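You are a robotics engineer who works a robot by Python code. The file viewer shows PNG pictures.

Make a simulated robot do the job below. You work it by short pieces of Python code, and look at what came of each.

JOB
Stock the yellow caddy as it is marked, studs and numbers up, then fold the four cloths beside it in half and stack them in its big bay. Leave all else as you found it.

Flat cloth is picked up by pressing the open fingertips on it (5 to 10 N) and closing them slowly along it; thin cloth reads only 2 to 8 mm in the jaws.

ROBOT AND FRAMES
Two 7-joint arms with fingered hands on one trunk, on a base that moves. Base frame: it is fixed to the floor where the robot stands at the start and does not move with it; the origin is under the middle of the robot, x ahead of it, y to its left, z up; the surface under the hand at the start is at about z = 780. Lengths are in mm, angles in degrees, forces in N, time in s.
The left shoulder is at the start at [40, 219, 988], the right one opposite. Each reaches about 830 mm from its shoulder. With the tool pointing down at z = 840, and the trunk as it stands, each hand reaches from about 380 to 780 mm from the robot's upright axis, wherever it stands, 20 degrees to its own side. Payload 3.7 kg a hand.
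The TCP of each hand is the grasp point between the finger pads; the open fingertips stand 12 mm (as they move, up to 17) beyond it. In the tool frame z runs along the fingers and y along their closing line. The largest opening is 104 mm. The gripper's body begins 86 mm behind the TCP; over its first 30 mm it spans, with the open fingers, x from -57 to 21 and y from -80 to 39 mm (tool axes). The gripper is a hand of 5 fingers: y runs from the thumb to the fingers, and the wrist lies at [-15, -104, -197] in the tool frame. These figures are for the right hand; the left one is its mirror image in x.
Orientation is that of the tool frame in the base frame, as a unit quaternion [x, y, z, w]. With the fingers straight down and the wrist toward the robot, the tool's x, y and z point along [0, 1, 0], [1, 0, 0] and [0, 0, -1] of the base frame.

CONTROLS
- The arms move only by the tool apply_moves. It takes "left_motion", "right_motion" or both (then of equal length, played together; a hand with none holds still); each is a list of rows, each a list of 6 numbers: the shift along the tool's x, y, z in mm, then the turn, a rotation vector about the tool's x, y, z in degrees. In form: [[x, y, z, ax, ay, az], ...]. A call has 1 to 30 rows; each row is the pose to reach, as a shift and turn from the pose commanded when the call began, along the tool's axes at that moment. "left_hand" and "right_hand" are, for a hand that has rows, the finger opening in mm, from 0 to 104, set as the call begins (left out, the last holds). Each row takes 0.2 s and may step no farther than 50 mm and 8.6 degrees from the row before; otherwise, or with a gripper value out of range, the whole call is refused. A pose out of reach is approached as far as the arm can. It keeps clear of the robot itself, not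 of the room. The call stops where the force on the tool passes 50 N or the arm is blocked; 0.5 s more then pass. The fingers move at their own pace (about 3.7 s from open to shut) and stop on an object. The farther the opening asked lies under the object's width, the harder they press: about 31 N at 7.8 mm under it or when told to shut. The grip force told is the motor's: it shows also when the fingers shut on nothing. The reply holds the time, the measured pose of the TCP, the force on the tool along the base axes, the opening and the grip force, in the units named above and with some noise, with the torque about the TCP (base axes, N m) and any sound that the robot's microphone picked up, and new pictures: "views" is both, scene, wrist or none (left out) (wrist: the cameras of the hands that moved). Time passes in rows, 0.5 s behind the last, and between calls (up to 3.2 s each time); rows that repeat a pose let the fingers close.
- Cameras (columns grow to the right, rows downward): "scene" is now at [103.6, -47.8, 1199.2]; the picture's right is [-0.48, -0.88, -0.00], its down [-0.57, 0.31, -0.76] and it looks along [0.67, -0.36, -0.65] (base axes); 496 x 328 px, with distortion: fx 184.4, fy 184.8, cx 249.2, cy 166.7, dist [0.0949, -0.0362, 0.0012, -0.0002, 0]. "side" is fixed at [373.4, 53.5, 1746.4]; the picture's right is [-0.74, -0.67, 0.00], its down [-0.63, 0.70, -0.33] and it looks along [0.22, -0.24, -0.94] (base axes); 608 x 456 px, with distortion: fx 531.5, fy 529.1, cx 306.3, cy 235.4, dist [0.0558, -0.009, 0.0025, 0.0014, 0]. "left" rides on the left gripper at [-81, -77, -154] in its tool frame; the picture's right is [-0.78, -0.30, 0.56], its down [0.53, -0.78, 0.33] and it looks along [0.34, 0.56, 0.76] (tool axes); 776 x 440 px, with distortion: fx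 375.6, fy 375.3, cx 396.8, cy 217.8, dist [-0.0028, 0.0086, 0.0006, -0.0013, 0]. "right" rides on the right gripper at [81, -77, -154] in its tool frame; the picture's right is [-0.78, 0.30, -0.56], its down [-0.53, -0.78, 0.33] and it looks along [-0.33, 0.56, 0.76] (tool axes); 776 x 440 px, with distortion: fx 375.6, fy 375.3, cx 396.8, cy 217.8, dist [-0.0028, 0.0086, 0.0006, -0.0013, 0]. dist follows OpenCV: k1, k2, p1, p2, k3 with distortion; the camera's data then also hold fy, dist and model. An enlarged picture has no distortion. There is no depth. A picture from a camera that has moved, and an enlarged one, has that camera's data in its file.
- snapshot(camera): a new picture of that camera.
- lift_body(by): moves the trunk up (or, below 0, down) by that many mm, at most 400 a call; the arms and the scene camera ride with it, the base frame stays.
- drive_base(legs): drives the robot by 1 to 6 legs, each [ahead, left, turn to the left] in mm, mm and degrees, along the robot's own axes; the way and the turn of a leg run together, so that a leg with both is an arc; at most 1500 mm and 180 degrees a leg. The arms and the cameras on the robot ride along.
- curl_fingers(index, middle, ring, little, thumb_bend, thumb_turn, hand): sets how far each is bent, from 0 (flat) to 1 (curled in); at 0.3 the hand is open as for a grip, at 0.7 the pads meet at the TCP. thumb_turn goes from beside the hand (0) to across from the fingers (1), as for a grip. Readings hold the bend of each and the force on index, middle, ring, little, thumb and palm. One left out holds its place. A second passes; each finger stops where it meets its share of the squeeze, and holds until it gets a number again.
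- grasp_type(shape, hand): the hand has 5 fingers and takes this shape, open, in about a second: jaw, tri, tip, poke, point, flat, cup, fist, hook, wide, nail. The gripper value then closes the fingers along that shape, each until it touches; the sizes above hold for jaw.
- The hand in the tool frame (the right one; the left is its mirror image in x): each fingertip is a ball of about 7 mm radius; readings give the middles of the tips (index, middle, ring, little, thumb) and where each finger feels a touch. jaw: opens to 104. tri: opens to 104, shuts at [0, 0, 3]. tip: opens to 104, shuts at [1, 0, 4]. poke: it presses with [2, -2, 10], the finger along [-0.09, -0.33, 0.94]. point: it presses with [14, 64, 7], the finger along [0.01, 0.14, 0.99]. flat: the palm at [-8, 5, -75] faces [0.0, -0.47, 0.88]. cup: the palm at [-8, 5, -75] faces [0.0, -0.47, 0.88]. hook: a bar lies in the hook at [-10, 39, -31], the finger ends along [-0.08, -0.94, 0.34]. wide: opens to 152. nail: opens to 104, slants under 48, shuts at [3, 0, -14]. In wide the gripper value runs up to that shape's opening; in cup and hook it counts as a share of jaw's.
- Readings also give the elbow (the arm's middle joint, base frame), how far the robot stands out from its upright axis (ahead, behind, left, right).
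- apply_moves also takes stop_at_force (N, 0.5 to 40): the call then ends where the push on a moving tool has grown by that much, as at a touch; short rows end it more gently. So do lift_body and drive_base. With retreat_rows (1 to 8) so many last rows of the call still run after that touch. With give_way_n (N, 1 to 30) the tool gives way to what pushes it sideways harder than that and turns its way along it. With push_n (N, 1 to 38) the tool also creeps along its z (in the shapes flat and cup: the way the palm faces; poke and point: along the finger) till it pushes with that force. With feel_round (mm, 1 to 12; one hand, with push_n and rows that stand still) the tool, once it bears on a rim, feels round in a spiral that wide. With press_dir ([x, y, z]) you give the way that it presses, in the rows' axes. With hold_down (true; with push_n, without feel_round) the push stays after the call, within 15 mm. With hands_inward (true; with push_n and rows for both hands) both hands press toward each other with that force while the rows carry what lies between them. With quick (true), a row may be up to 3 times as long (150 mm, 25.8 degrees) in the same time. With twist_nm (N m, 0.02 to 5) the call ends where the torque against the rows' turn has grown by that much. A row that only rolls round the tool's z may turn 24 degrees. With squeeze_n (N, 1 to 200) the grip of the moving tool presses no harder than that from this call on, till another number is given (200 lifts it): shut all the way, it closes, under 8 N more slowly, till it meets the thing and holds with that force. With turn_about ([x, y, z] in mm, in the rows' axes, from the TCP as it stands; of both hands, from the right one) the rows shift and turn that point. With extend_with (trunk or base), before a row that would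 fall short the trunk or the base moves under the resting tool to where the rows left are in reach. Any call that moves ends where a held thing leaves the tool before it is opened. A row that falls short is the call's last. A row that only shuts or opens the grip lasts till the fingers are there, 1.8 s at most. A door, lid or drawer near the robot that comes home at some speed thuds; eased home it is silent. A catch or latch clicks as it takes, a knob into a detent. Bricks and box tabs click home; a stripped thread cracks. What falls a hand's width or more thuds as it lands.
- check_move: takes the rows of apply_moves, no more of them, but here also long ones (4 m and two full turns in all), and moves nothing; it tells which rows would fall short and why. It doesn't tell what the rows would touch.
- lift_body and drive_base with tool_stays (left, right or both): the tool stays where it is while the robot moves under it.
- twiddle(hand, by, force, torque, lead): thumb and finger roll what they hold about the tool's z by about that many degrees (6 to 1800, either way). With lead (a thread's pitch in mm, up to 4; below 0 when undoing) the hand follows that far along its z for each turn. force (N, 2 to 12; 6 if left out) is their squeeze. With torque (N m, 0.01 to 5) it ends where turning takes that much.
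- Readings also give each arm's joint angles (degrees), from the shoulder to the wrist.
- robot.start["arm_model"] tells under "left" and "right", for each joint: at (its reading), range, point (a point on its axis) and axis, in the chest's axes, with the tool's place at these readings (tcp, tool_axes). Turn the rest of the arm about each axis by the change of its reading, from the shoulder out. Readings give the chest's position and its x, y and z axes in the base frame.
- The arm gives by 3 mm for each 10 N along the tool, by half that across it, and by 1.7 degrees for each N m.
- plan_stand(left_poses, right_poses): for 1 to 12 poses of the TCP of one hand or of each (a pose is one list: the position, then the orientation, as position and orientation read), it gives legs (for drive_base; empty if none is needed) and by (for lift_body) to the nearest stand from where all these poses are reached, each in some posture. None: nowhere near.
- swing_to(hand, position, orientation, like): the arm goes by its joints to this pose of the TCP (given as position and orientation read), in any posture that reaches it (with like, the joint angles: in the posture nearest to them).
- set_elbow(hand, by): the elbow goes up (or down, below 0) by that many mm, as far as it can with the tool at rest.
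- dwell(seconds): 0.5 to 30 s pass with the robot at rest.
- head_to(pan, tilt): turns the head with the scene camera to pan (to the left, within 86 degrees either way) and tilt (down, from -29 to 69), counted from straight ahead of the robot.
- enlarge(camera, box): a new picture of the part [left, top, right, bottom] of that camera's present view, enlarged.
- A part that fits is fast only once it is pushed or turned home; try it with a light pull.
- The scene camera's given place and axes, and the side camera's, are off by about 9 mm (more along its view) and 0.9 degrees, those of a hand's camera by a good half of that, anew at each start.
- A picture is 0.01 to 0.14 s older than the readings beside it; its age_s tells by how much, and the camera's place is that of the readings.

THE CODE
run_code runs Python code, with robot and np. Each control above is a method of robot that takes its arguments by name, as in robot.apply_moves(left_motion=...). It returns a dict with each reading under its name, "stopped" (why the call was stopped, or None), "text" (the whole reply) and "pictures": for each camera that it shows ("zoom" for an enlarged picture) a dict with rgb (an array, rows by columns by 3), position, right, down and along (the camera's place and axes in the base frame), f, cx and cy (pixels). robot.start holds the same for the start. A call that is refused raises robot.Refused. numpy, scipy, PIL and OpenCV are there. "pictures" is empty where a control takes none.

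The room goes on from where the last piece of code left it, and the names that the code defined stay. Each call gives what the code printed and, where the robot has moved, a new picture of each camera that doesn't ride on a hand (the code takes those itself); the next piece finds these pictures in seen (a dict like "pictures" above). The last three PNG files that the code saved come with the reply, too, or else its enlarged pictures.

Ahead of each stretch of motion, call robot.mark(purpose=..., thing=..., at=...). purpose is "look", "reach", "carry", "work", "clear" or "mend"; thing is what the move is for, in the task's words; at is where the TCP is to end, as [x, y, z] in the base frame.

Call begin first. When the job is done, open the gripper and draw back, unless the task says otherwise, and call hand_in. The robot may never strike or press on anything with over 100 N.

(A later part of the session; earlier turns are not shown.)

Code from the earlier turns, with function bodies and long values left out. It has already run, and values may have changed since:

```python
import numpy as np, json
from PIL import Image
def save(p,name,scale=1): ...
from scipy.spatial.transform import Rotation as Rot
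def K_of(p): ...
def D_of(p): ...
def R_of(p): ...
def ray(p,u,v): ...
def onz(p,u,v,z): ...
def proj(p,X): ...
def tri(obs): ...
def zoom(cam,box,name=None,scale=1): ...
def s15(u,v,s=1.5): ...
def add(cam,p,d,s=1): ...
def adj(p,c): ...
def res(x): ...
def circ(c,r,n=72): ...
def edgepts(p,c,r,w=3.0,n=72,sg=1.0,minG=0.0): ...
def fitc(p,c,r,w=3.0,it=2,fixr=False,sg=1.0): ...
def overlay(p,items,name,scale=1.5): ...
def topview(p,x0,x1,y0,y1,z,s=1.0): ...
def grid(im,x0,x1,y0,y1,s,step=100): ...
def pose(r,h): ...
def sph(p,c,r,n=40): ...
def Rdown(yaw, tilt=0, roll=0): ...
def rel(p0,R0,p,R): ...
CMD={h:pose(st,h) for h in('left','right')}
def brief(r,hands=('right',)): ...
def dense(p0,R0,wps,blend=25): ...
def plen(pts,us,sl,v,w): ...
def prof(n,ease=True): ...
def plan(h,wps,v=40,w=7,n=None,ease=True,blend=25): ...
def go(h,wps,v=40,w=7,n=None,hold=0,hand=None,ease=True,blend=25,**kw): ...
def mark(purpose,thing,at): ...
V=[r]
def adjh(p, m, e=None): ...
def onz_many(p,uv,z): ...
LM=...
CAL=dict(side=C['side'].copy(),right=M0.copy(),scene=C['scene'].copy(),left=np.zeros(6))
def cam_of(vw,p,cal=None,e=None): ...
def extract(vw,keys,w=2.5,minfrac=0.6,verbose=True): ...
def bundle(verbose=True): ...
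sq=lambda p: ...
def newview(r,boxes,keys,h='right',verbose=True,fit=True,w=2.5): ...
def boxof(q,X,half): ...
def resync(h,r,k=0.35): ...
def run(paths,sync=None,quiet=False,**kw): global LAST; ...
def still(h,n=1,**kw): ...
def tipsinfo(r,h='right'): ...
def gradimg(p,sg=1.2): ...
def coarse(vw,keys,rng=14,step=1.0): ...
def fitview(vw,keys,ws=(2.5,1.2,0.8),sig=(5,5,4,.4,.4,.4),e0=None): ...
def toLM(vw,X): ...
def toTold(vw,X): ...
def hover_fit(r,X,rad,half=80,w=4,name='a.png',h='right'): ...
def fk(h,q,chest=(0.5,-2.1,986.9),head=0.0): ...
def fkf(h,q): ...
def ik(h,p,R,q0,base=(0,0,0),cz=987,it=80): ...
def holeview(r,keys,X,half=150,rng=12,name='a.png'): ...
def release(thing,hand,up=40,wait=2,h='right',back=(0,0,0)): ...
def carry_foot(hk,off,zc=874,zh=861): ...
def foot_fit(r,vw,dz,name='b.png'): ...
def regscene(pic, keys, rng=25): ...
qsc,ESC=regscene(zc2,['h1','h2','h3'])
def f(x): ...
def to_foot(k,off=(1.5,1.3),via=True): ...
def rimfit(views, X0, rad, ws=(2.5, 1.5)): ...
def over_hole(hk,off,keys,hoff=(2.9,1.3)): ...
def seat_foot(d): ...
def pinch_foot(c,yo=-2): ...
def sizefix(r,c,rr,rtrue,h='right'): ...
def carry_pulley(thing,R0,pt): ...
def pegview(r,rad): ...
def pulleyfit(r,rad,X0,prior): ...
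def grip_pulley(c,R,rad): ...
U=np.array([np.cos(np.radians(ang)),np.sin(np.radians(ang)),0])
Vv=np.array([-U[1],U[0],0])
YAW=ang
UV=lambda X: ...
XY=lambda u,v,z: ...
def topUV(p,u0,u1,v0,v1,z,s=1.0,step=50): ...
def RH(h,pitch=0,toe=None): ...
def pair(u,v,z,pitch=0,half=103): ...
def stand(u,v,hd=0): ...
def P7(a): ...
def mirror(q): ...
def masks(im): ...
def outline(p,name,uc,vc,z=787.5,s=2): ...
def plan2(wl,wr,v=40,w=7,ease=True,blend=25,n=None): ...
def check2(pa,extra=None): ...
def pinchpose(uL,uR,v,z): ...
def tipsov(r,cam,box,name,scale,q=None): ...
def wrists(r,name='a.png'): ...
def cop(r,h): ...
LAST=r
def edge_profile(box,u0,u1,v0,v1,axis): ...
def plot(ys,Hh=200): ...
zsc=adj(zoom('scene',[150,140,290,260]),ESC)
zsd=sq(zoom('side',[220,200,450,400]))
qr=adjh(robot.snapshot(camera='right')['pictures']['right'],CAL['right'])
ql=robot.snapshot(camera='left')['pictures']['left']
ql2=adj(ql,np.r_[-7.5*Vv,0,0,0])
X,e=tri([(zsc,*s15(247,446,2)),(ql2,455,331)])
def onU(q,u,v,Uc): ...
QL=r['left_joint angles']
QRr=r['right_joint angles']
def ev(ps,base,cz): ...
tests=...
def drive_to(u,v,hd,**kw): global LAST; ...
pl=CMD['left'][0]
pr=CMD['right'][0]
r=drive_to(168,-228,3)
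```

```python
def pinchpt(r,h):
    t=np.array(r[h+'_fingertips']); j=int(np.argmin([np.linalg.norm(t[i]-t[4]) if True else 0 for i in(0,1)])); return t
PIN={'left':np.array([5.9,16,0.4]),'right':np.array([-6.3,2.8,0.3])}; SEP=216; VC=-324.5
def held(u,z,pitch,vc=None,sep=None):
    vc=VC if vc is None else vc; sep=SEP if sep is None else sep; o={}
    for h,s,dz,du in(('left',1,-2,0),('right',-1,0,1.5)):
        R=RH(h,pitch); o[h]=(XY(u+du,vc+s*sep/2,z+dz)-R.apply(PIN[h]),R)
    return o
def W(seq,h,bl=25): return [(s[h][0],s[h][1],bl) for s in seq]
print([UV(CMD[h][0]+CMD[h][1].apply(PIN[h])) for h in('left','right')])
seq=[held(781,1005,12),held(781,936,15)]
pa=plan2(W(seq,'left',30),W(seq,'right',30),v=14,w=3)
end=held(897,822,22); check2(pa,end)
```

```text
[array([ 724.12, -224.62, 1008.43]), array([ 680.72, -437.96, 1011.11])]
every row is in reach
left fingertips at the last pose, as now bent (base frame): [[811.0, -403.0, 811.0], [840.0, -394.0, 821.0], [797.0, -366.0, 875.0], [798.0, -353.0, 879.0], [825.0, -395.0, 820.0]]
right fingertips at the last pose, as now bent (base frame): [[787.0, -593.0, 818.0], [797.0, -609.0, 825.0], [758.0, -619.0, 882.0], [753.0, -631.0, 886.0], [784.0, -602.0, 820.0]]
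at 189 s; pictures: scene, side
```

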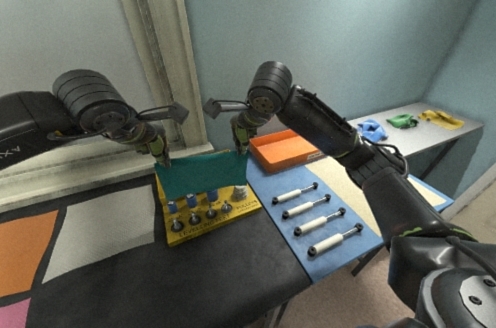

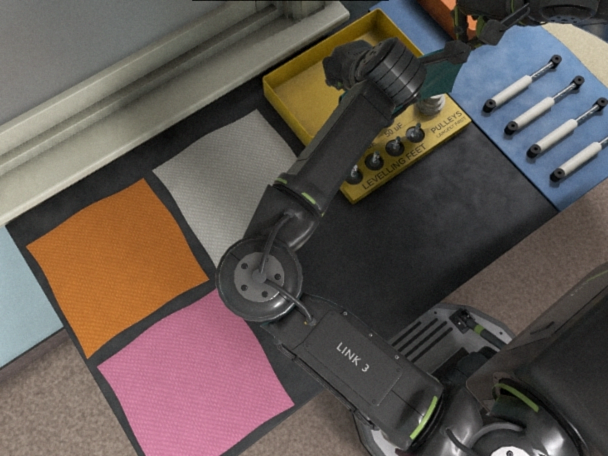

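```python
seq=[held(800,1003,12),held(797,965,14),held(783,936,15)]
pa=plan2(W(seq,'left',25),W(seq,'right',25),v=14,w=3)
r=run(pa,views='wrist'); wrists(r)
zoom('side',[250,0,470,190],'b.png',1.6); zoom('scene',[135,130,275,250],'c.png',2);
```

```text
t=193.0 stop=None
 left p=[705.0, -372.4, 929.8] F=[0.1, 0.0, 0.3] M=[0.01, 0.06, 0.0] w=1.0 gf=18.2 ff=[0.0, 0.1, 0.0, 0.1, 0.0, 0.1]
 right p=[676.6, -576.5, 935.6] F=[0.2, 0.3, 0.4] M=[-0.03, 0.07, -0.03] w=5.0 gf=17.7 ff=[0.1, 0.0, 0.0, 0.0, 0.1, 0.0]
 left joints allow a turn about the tool's z of: [40.0, -100.0] | right joints allow a turn about the tool's z of: [150.0, -180.0]
at 194 s; pictures: scene, side, a.png, b.png, c.png
```

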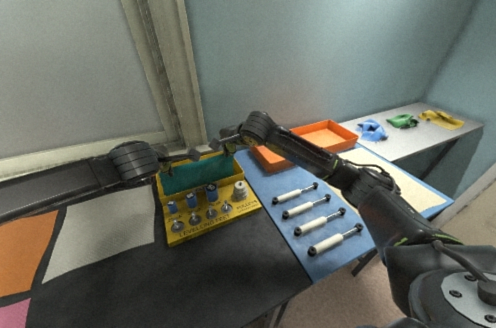

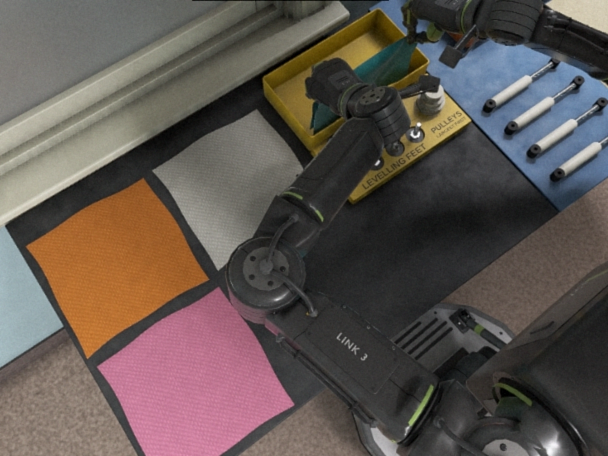

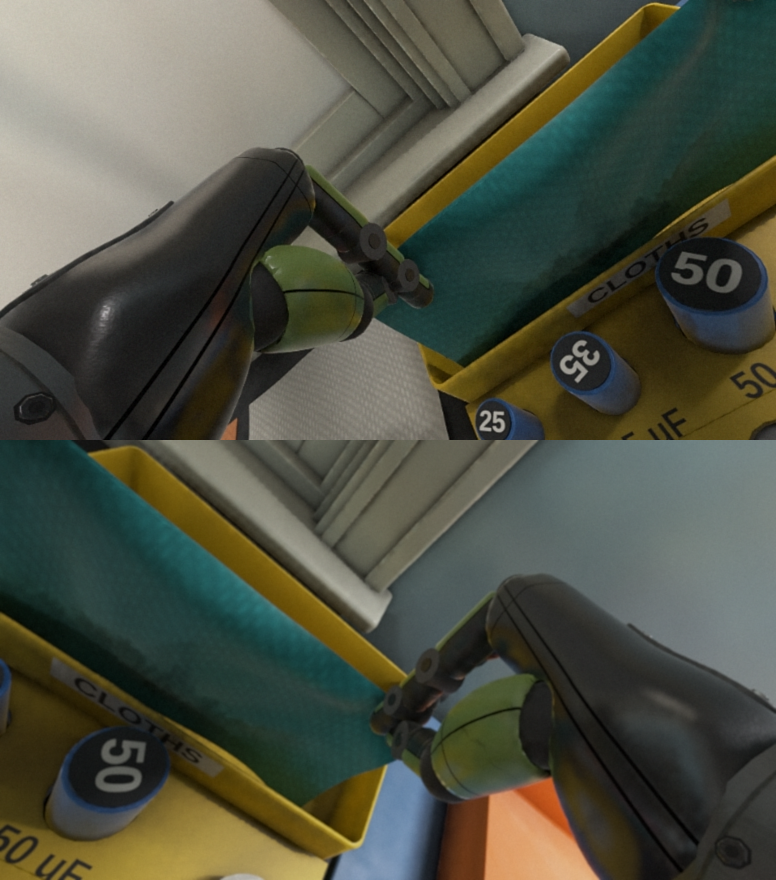

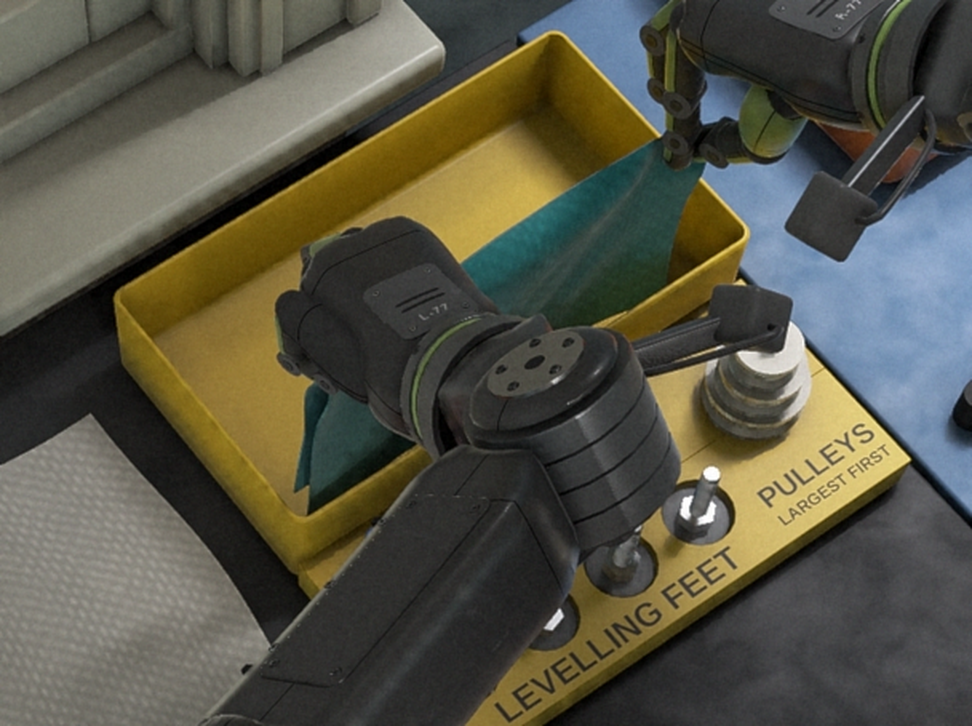

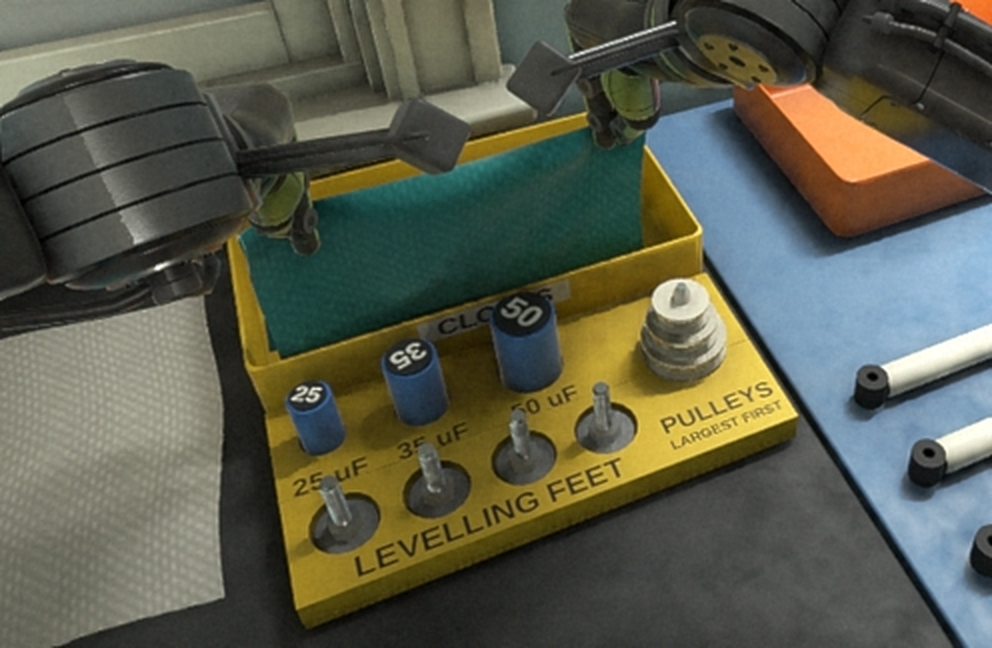

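```python
def rim(z=846,n=40):
    c=[(761,-184),(921.5,-184),(921.5,-473),(761,-473),(761,-184)]
    return np.concatenate([np.linspace(XY(*c[i],z),XY(*c[i+1],z),n) for i in range(4)])
caps=[circ([*LM['h25'][:2],847.3],10.7),circ([*LM['h35'][:2],852.4],14),circ([*LM['h50'][:2],857.5],17.9)]
overlay(r['pictures']['left'],[rim()]+caps,'a.png',1.4); overlay(adjh(r['pictures']['right'],CAL['right']),[rim()]+caps,'b.png',1.4)
z=tipsov(r,'side',[280,0,460,140],'c.png',1.8)
```

```text
at 194 s; pictures: a.png, b.png, c.png
```

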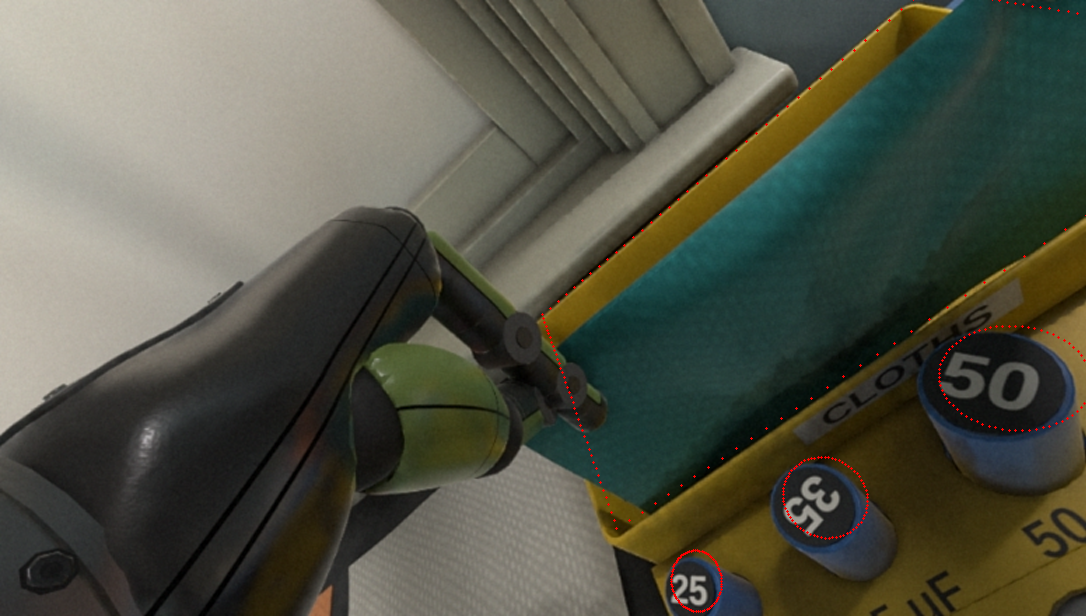

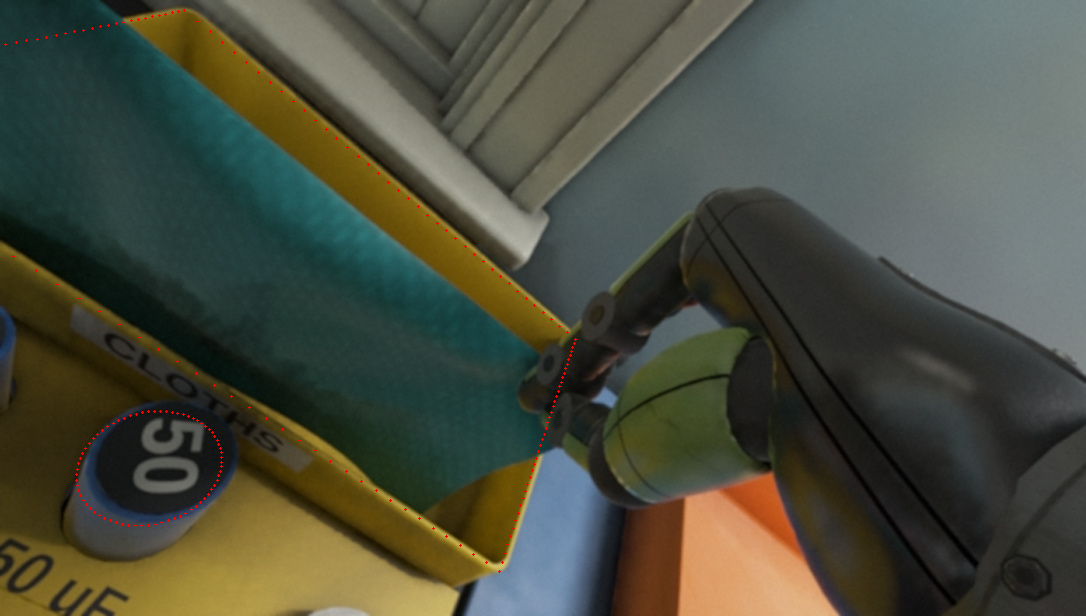

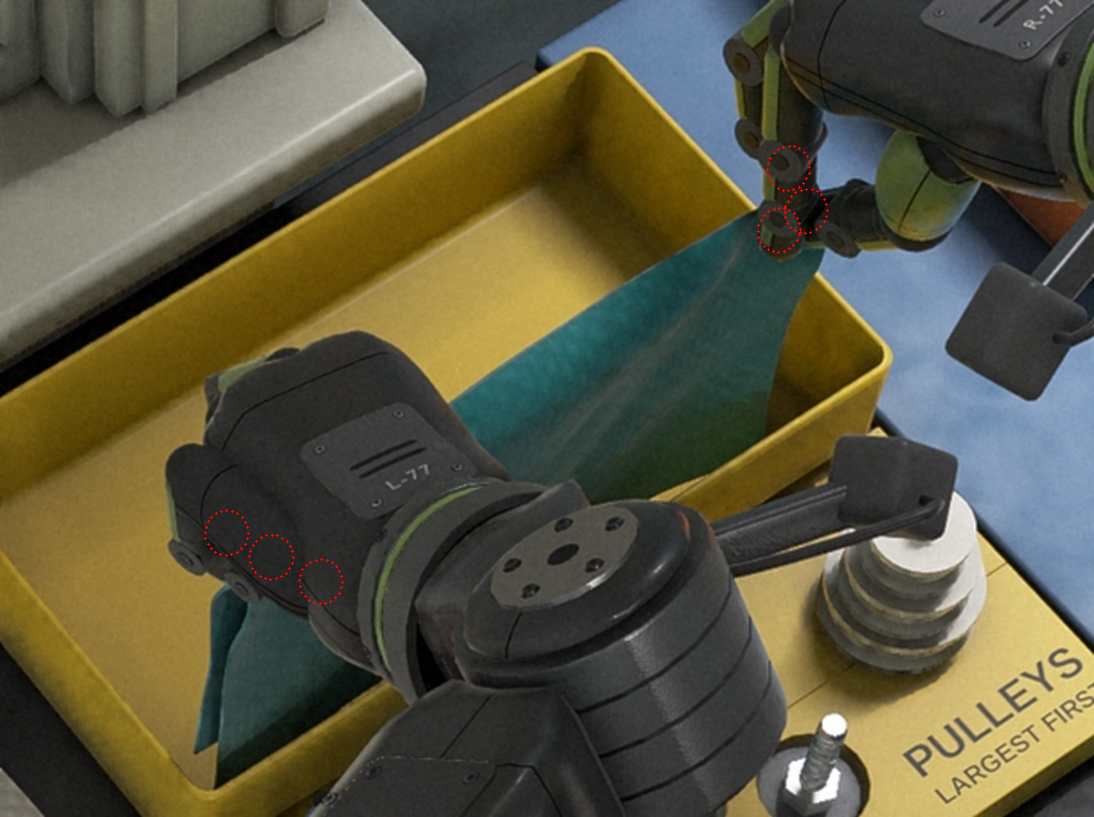

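```python
SEP=218
seq=[held(783,927,15),held(804,917,16),held(897,825,22)]
pa=plan2(W(seq,'left',6),W(seq,'right',6),v=9,w=3); print(len(pa['left']))
r=run(pa,stop_at_force=5,views='wrist'); wrists(r)
zoom('side',[250,0,470,190],'b.png',1.6); zoom('scene',[135,130,275,250],'c.png',2);
```

```text
20
t=200.7 stop=None
 left p=[817.5, -395.8, 817.7] F=[0.3, 0.1, 0.6] M=[0.01, 0.11, -0.02] w=0.7 gf=17.8 ff=[0.0, 0.0, 0.0, 0.1, 0.1, 0.0]
 right p=[788.0, -602.9, 824.0] F=[0.3, 0.4, 0.4] M=[-0.02, 0.08, -0.03] w=5.0 gf=17.6 ff=[0.0, 0.1, 0.0, 0.1, 0.0, 0.0]
 left joints allow a turn about the tool's z of: [30.0, -40.0] | right joints allow a turn about the tool's z of: [90.0, -20.0]
at 201 s; pictures: scene, side, a.png, b.png, c.png
```

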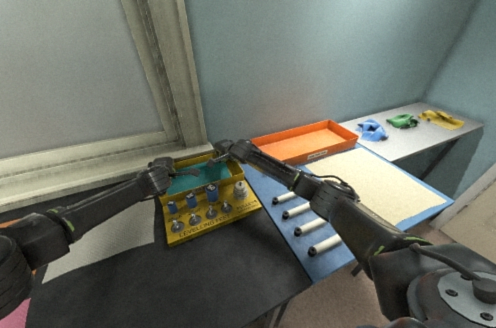

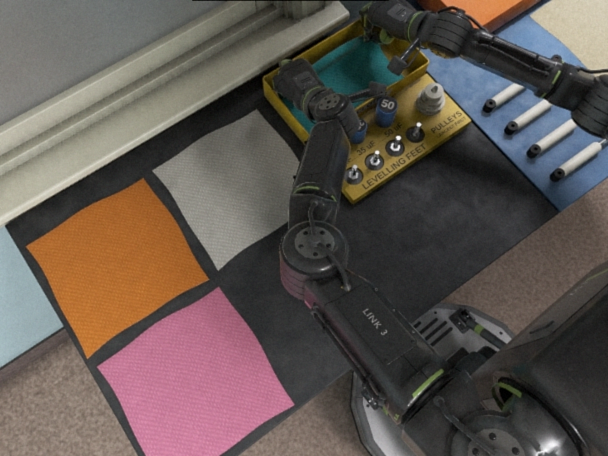

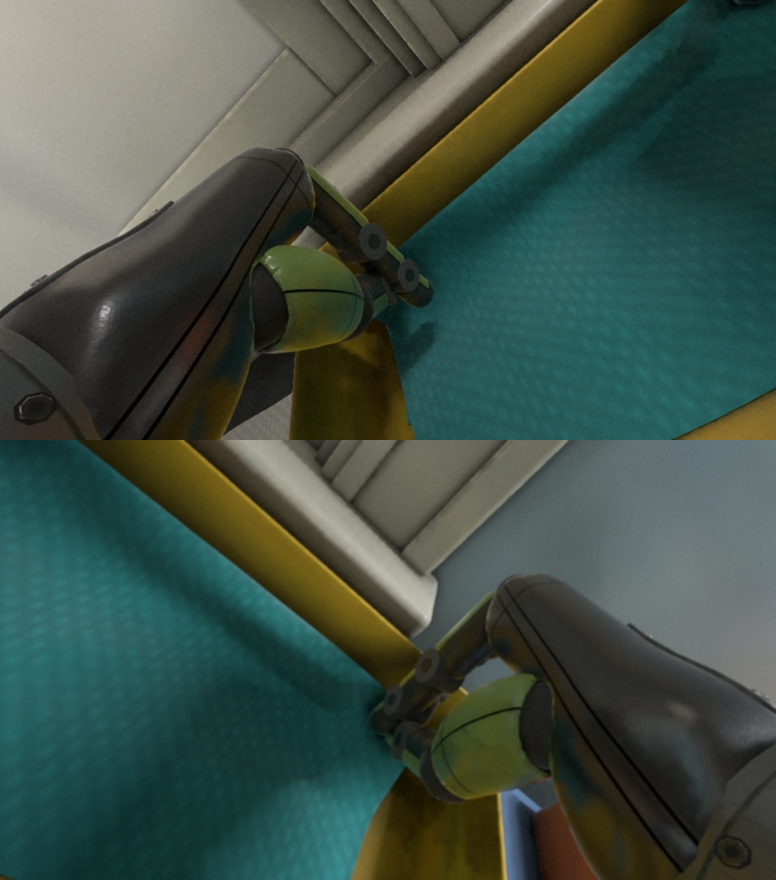

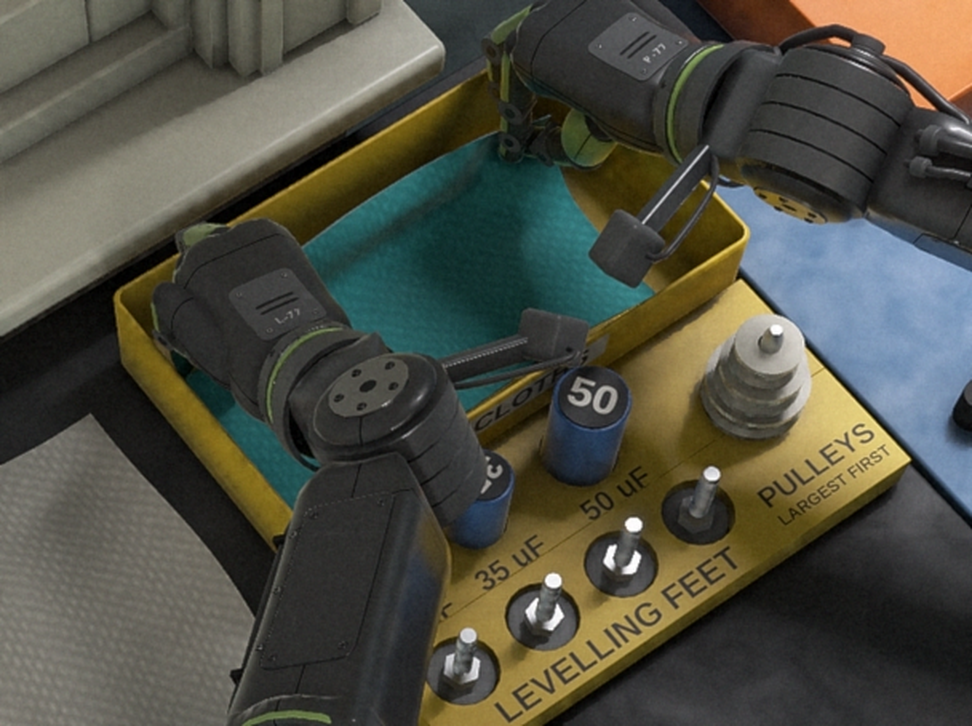

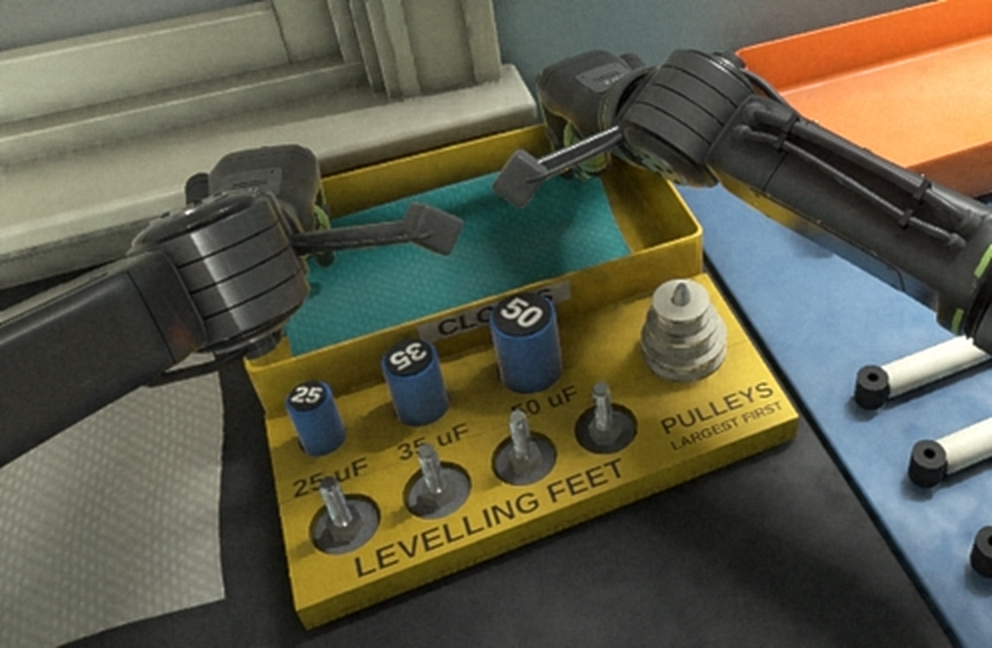

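```python
def letgo(thing,op=20,wait=5,up=95):
    pa={}
    for h in('left','right'):
        p,R=CMD[h]; p1=p-4*U+[0,0,3]; keep=CMD[h]; CMD[h]=(p1,R)
        pa[h]=[(p*0.5+p1*0.5,R)]+[(p1,R)]*(wait-1)+plan(h,[(p1-4*U+[0,0,45],R,20),(p1-45*U+[0,0,up],R)],n=8); CMD[h]=keep
    mark('clear',thing,pa['right'][-1][0])
    return run(pa,left_hand=op,right_hand=op,views='wrist')
r=letgo('teal cloth'); wrists(r)
zoom('side',[250,0,470,190],'b.png',1.6); zoom('scene',[135,130,275,250],'c.png',2);
```

```text
t=203.9 stop=None
 left p=[769.2, -386.3, 915.9] F=[0.3, 0.4, 0.2] M=[-0.04, 0.06, -0.05] w=19.8 gf=0.1 ff=[0.1, 0.0, 0.0, 0.1, 0.1, 0.0]
 right p=[740.0, -592.4, 922.3] F=[0.3, 0.0, 0.0] M=[0.01, 0.02, 0.0] w=21.1 gf=0.0 ff=[0.0, 0.0, 0.0, 0.0, 0.1, 0.0]
 left joints allow a turn about the tool's z of: [40.0, -80.0] | right joints allow a turn about the tool's z of: [130.0, -100.0]
at 204 s; pictures: scene, side, a.png, b.png, c.png
```

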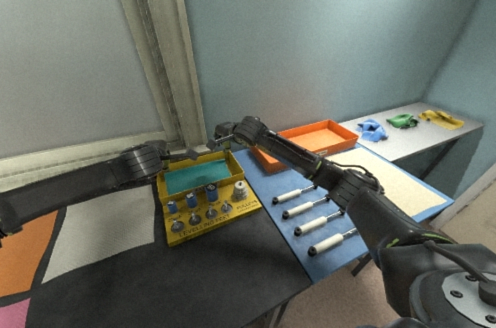

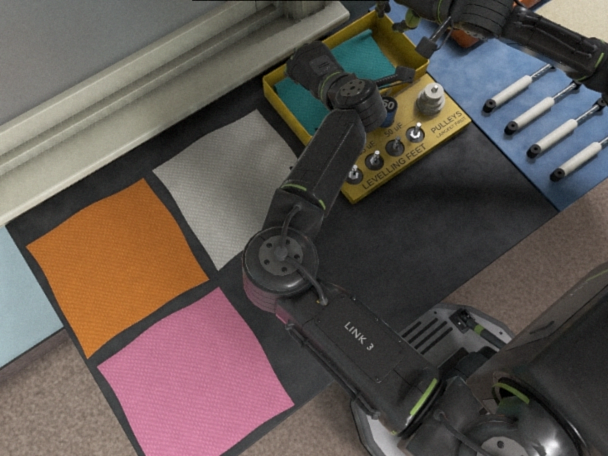

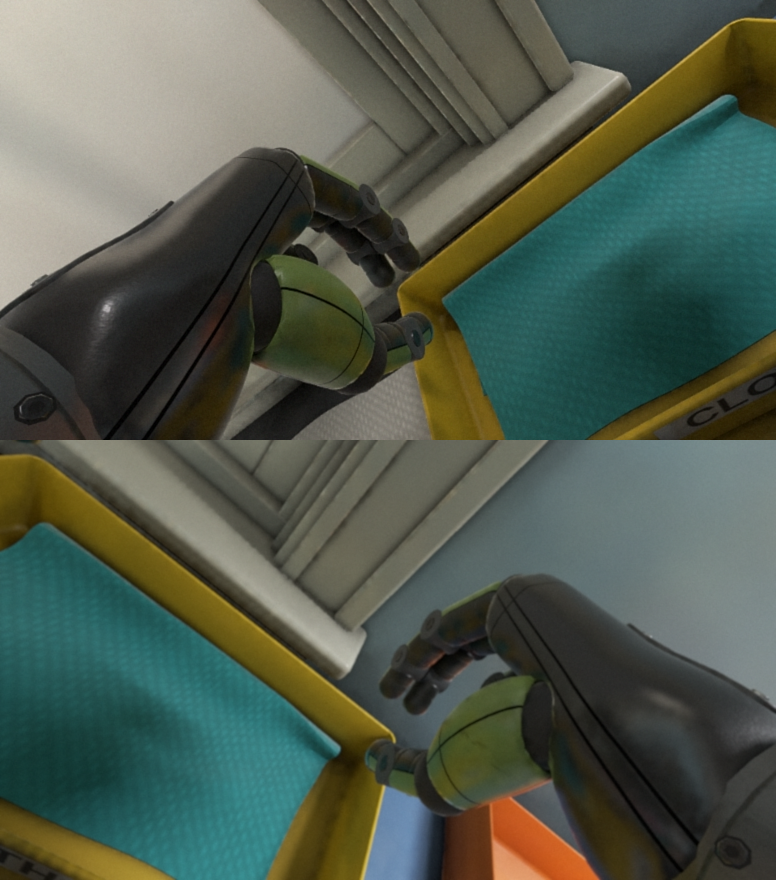

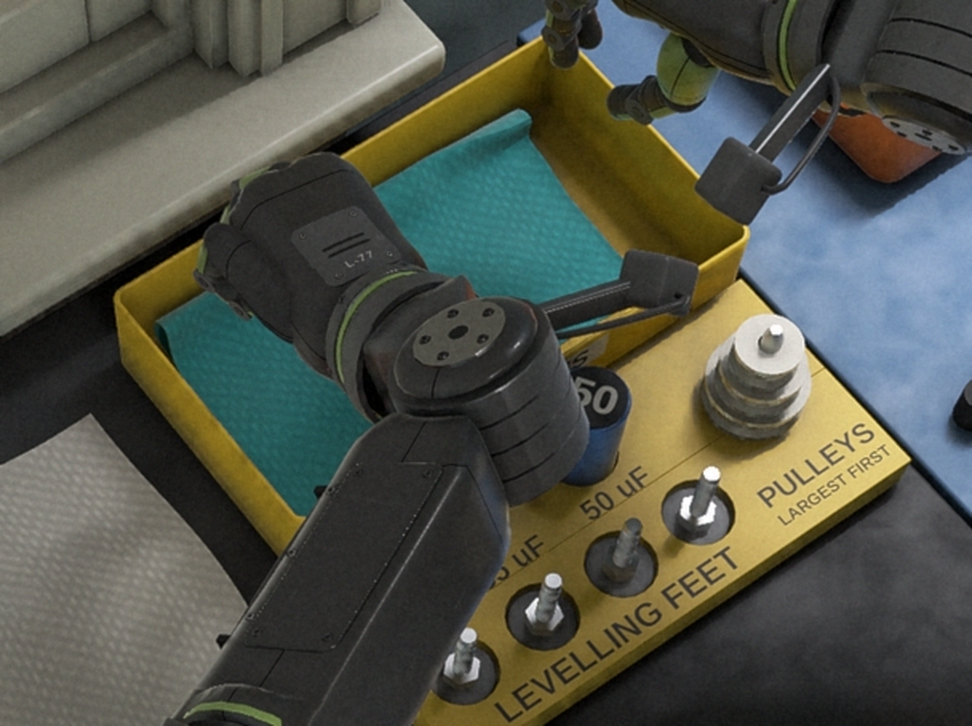

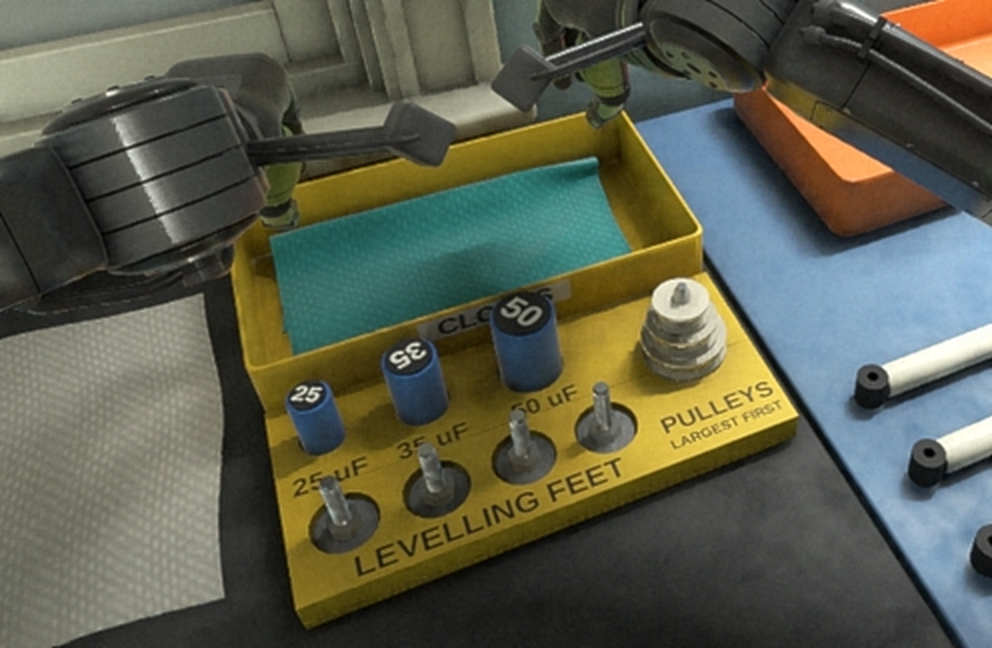

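```python
zl_=zoom('left',[410,260,650,440],'a.png',1.4); qL=adj(zl_,np.r_[-7*Vv,0,0,0])
qR=adjh(r['pictures']['right'],CAL['right']); qLf=adj(r['pictures']['left'],np.r_[-7*Vv+2*U,0,0,0]); zsd=sq(zoom('side',[250,0,470,190]))
Image.fromarray(np.vstack([topUV(q,740,940,-490,-170,793,2.2) for q in(qLf,qR)])).save('b.png')
print('fold right corner',[UV(a) if i==0 else a for i,a in enumerate(tri([(zsd,*s15(527,113,1.6)),(qR,340,308)]))])
print('fold left corner',[UV(a) if i==0 else a for i,a in enumerate(tri([(zsd,*s15(157,320,1.6)),(qR,44,83)]))])
zoom('right',[0,250,380,440],'c.png',1.4);
```

```text
fold right corner [array([ 905.58, -444.74,  818.84]), [1.1, 1.1]]
fold left corner [array([ 917.7 , -203.43,  813.96]), [0.2, 0.2]]
at 204 s; pictures: a.png, b.png, c.png
```

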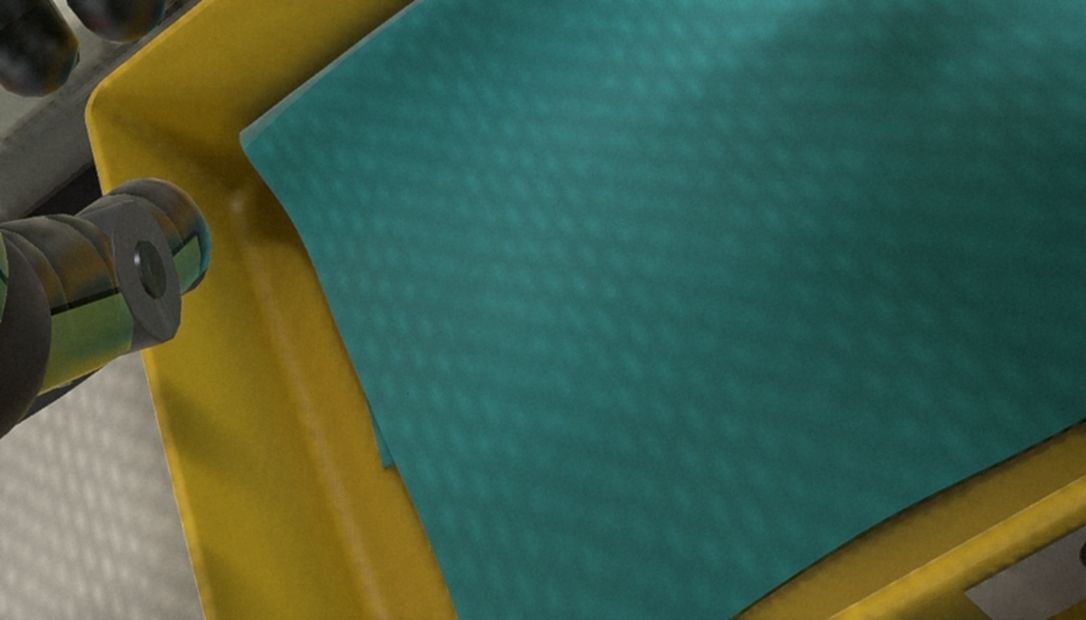

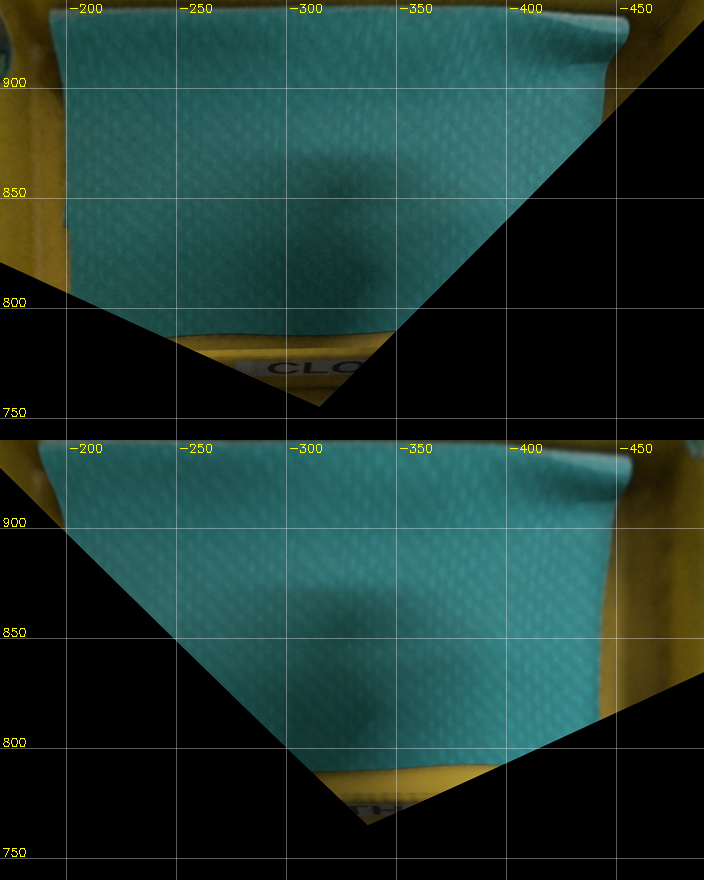

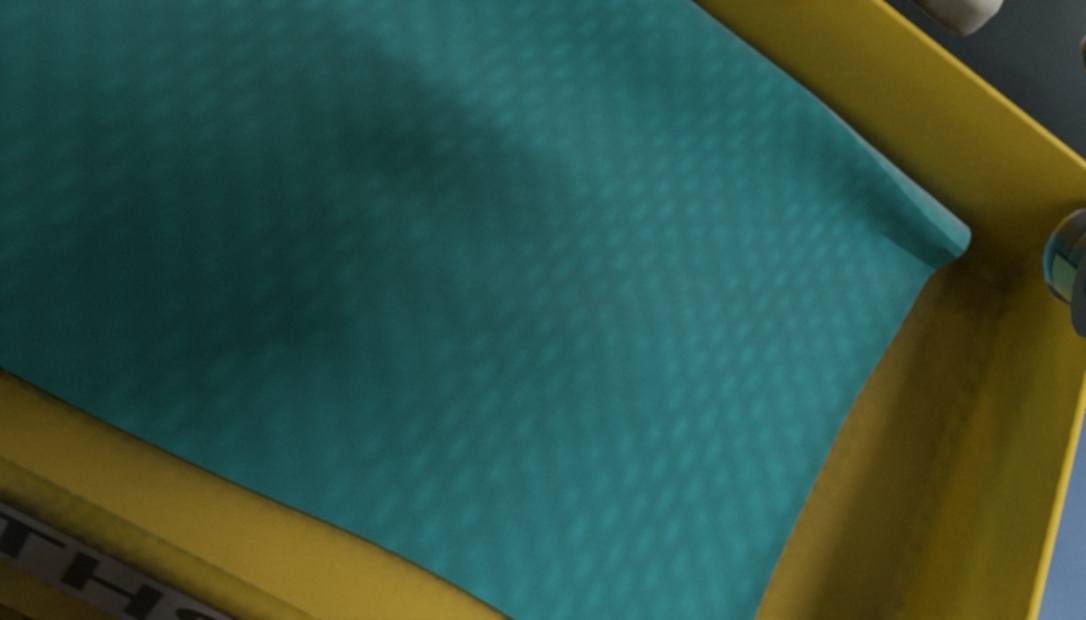

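```python
zoom('side',[268,68,312,118],'a.png',1.6); zoom('side',[350,18,400,68],'b.png',1.6); zoom('left',[660,60,776,150],'c.png',1.3);
```

```text
at 204 s; pictures: a.png, b.png, c.png
```

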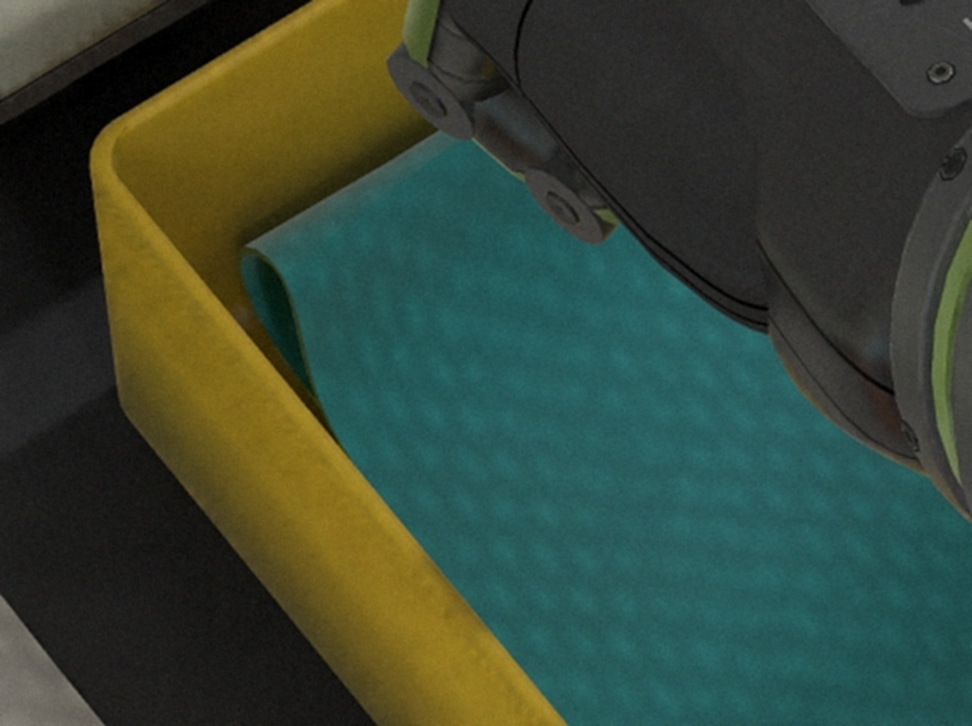

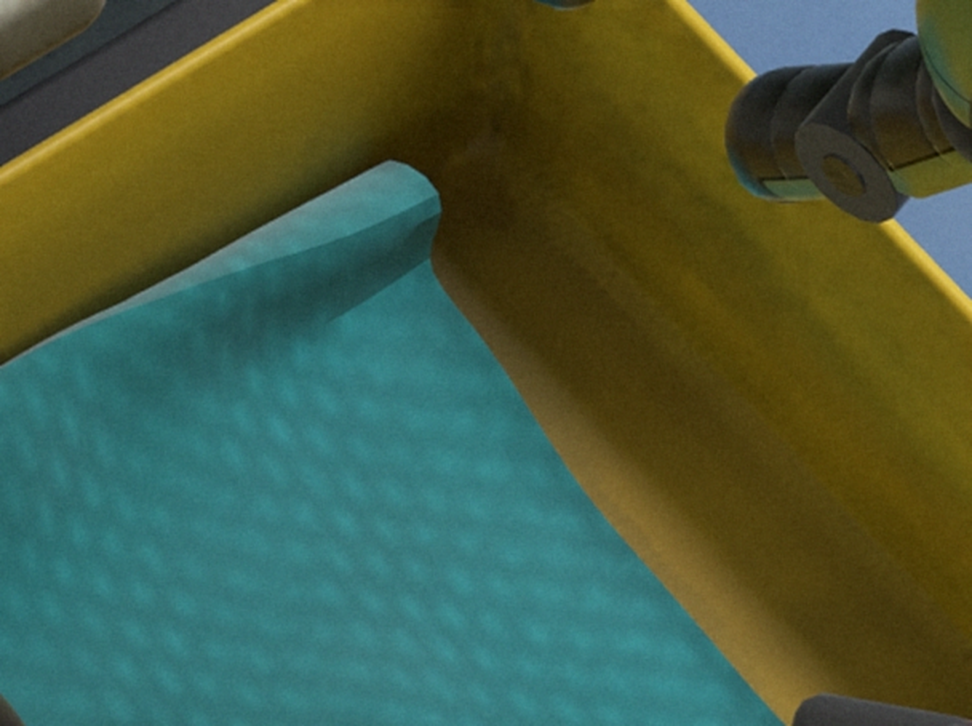

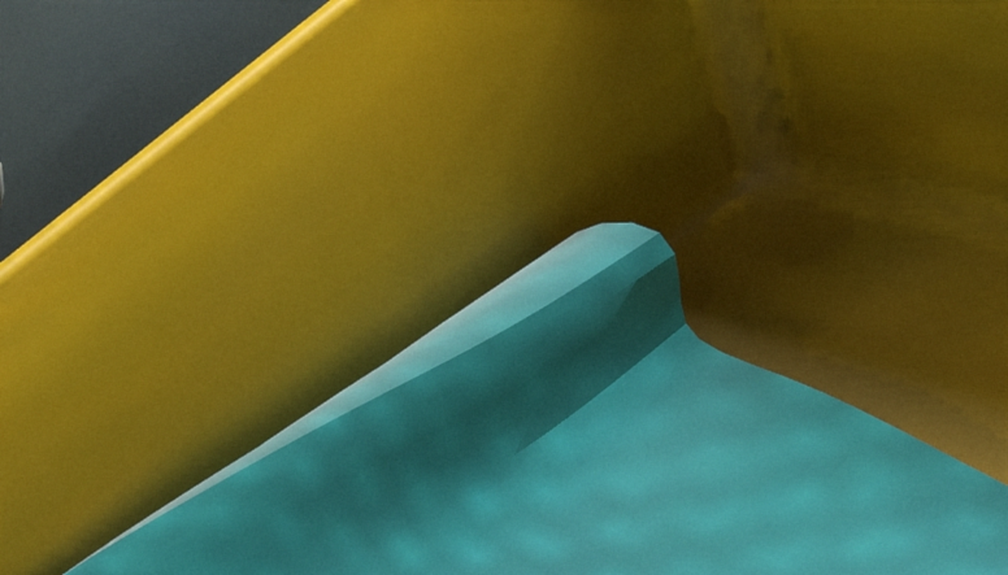

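```python
# index finger joints from an earlier picture, for clearance
def ontool(q,r_,h,u,v,x):
    p1,R1=pose(r_,h); o,d=ray(q,u,v); o=R1.inv().apply(o-p1); d=R1.inv().apply(d); return o+d*(x-o[0])/d[0]
q=adjh(V[0]['pictures']['right'],CAL['right'])
print('open48 DIP,PIP,thumbIP',ontool(q,V[0],'right',*s15(612,298),16),ontool(q,V[0],'right',*s15(657,251),16.5),ontool(q,V[0],'right',*s15(565,523),8))
q=adjh(r['pictures']['right'],CAL['right'])
print('open21 DIP,PIP,thumbIP',ontool(q,r,'right',402,217,16),ontool(q,r,'right',434,185,16.5),ontool(q,r,'right',384,324,8))
R0r=RH('right',-1,0)
pl=(CMD['left'][0]+55*Vv+[0,0,20],CMD['left'][1])
pa=plan2([pl],[(XY(858,-335,885),RH('right',5,0),25),(XY(862,-327,812),R0r)],v=25,w=5)
check2(pa,{'left':pl,'right':(XY(862,-327,800),R0r)})
```

```text
open48 DIP,PIP,thumbIP [ 16.    38.19 -10.21] [ 16.5   47.68 -31.45] [  8.   -38.24 -15.41]
open21 DIP,PIP,thumbIP [ 16.    25.36 -10.93] [ 16.5   34.76 -32.88] [  8.   -27.74 -14.26]
every row is in reach
left fingertips at the last pose, as now bent (base frame): [[794.0, -346.0, 938.0], [800.0, -329.0, 939.0], [761.0, -302.0, 986.0], [762.0, -291.0, 992.0], [766.0, -327.0, 926.0]]
right fingertips at the last pose, as now bent (base frame): [[795.0, -492.0, 795.0], [791.0, -509.0, 795.0], [765.0, -521.0, 855.0], [762.0, -531.0, 862.0], [758.0, -494.0, 797.0]]
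at 204 s; pictures: scene, side
```

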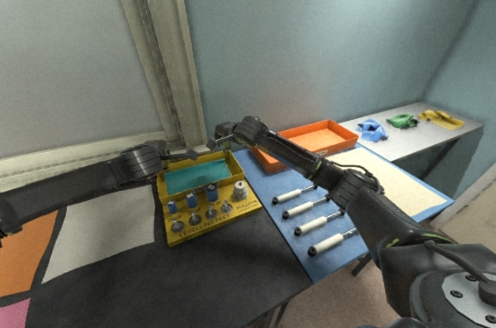

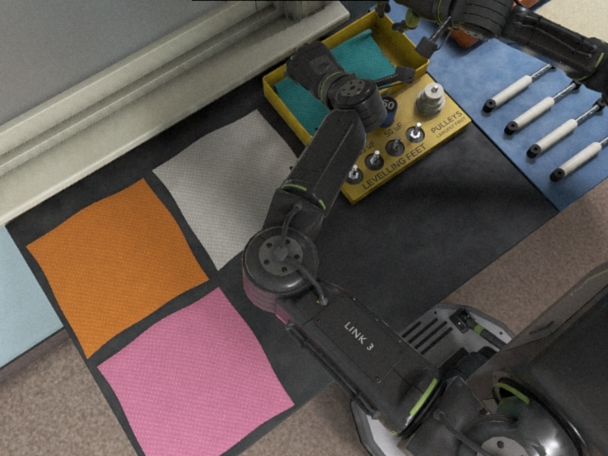

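```python
mark('mend','teal cloth',XY(834,-327,801))
pa=plan2([pl],[(XY(852,-335,885),RH('right',5,0),25),(XY(856,-327,811),R0r)],v=25,w=5)
r=run(pa,quiet=True)
r=run({'right':[CMD['right']]*6},push_n=4); cop(r,'right'); tipsinfo(r)
p=CMD['right'][0]
r=go('right',[(p-21*U,CMD['right'][1])],v=4,push_n=4,views='wrist'); cop(r,'right')
def baylook(z=793,names=('a.png','b.png','c.png')):
    qR=adjh(robot.snapshot(camera='right')['pictures']['right'],CAL['right']); qL=adj(robot.snapshot(camera='left')['pictures']['left'],np.r_[-7*Vv+2*U,0,0,0])
    zsd=sq(zoom('side',[250,0,470,190],names[1],1.6))
    Image.fromarray(np.vstack([qL['rgb'],qR['rgb']])).save(names[0])
    Image.fromarray(np.vstack([np.hstack([topUV(q,740,940,-490,-170,z,1.9) for q in qq]) for qq in((qL,qR),(zsd,adj(zoom('scene',[135,130,275,250]),ESC2)))])).save(names[2]); return qL,qR,zsd
zc3=zoom('scene',[150,170,270,250]); qsc,ESC2=regscene(zc3,['h1','h2','h3','h4'])
qL,qR,zsd=baylook()
```

```text
t=208.3 stop=None
 right p=[770.6, -496.9, 800.6] F=[0.0, 0.1, 0.4] M=[-0.02, 0.03, -0.01] w=21.1 gf=0.1 ff=[0.1, 0.1, 0.0, 0.1, 0.0, 0.1]
 right joints allow a turn about the tool's z of: [50.0, -50.0]
right F(u,v,z) [-0.   0.1  0.4] centre of pressure u,v [-70. -30.] raw [-63. -64.]
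  tips [[8.4, 16.1, 3.9], [-7.3, 17.3, 3.9], [-0.2, -16.9, 2.9]]
t=210.4 stop=None
 right p=[750.4, -492.2, 800.5] F=[1.7, 0.0, 3.2] M=[-0.04, -0.01, 0.0] w=20.1 gf=0.1 ff=[0.0, 0.1, 0.0, 0.1, 0.1, 0.0]
 right joints allow a turn about the tool's z of: [60.0, -70.0]
right F(u,v,z) [1.7 0.3 3.2] centre of pressure u,v [78.  4.] raw [  6. -12.]
view e [15.94 -3.28 -9.7  -0.56  0.93  0.41] {'h1': 51, 'h2': 51, 'h3': 52, 'h4': 53}
at 211 s; pictures: scene, side, b.png, a.png, c.png
```

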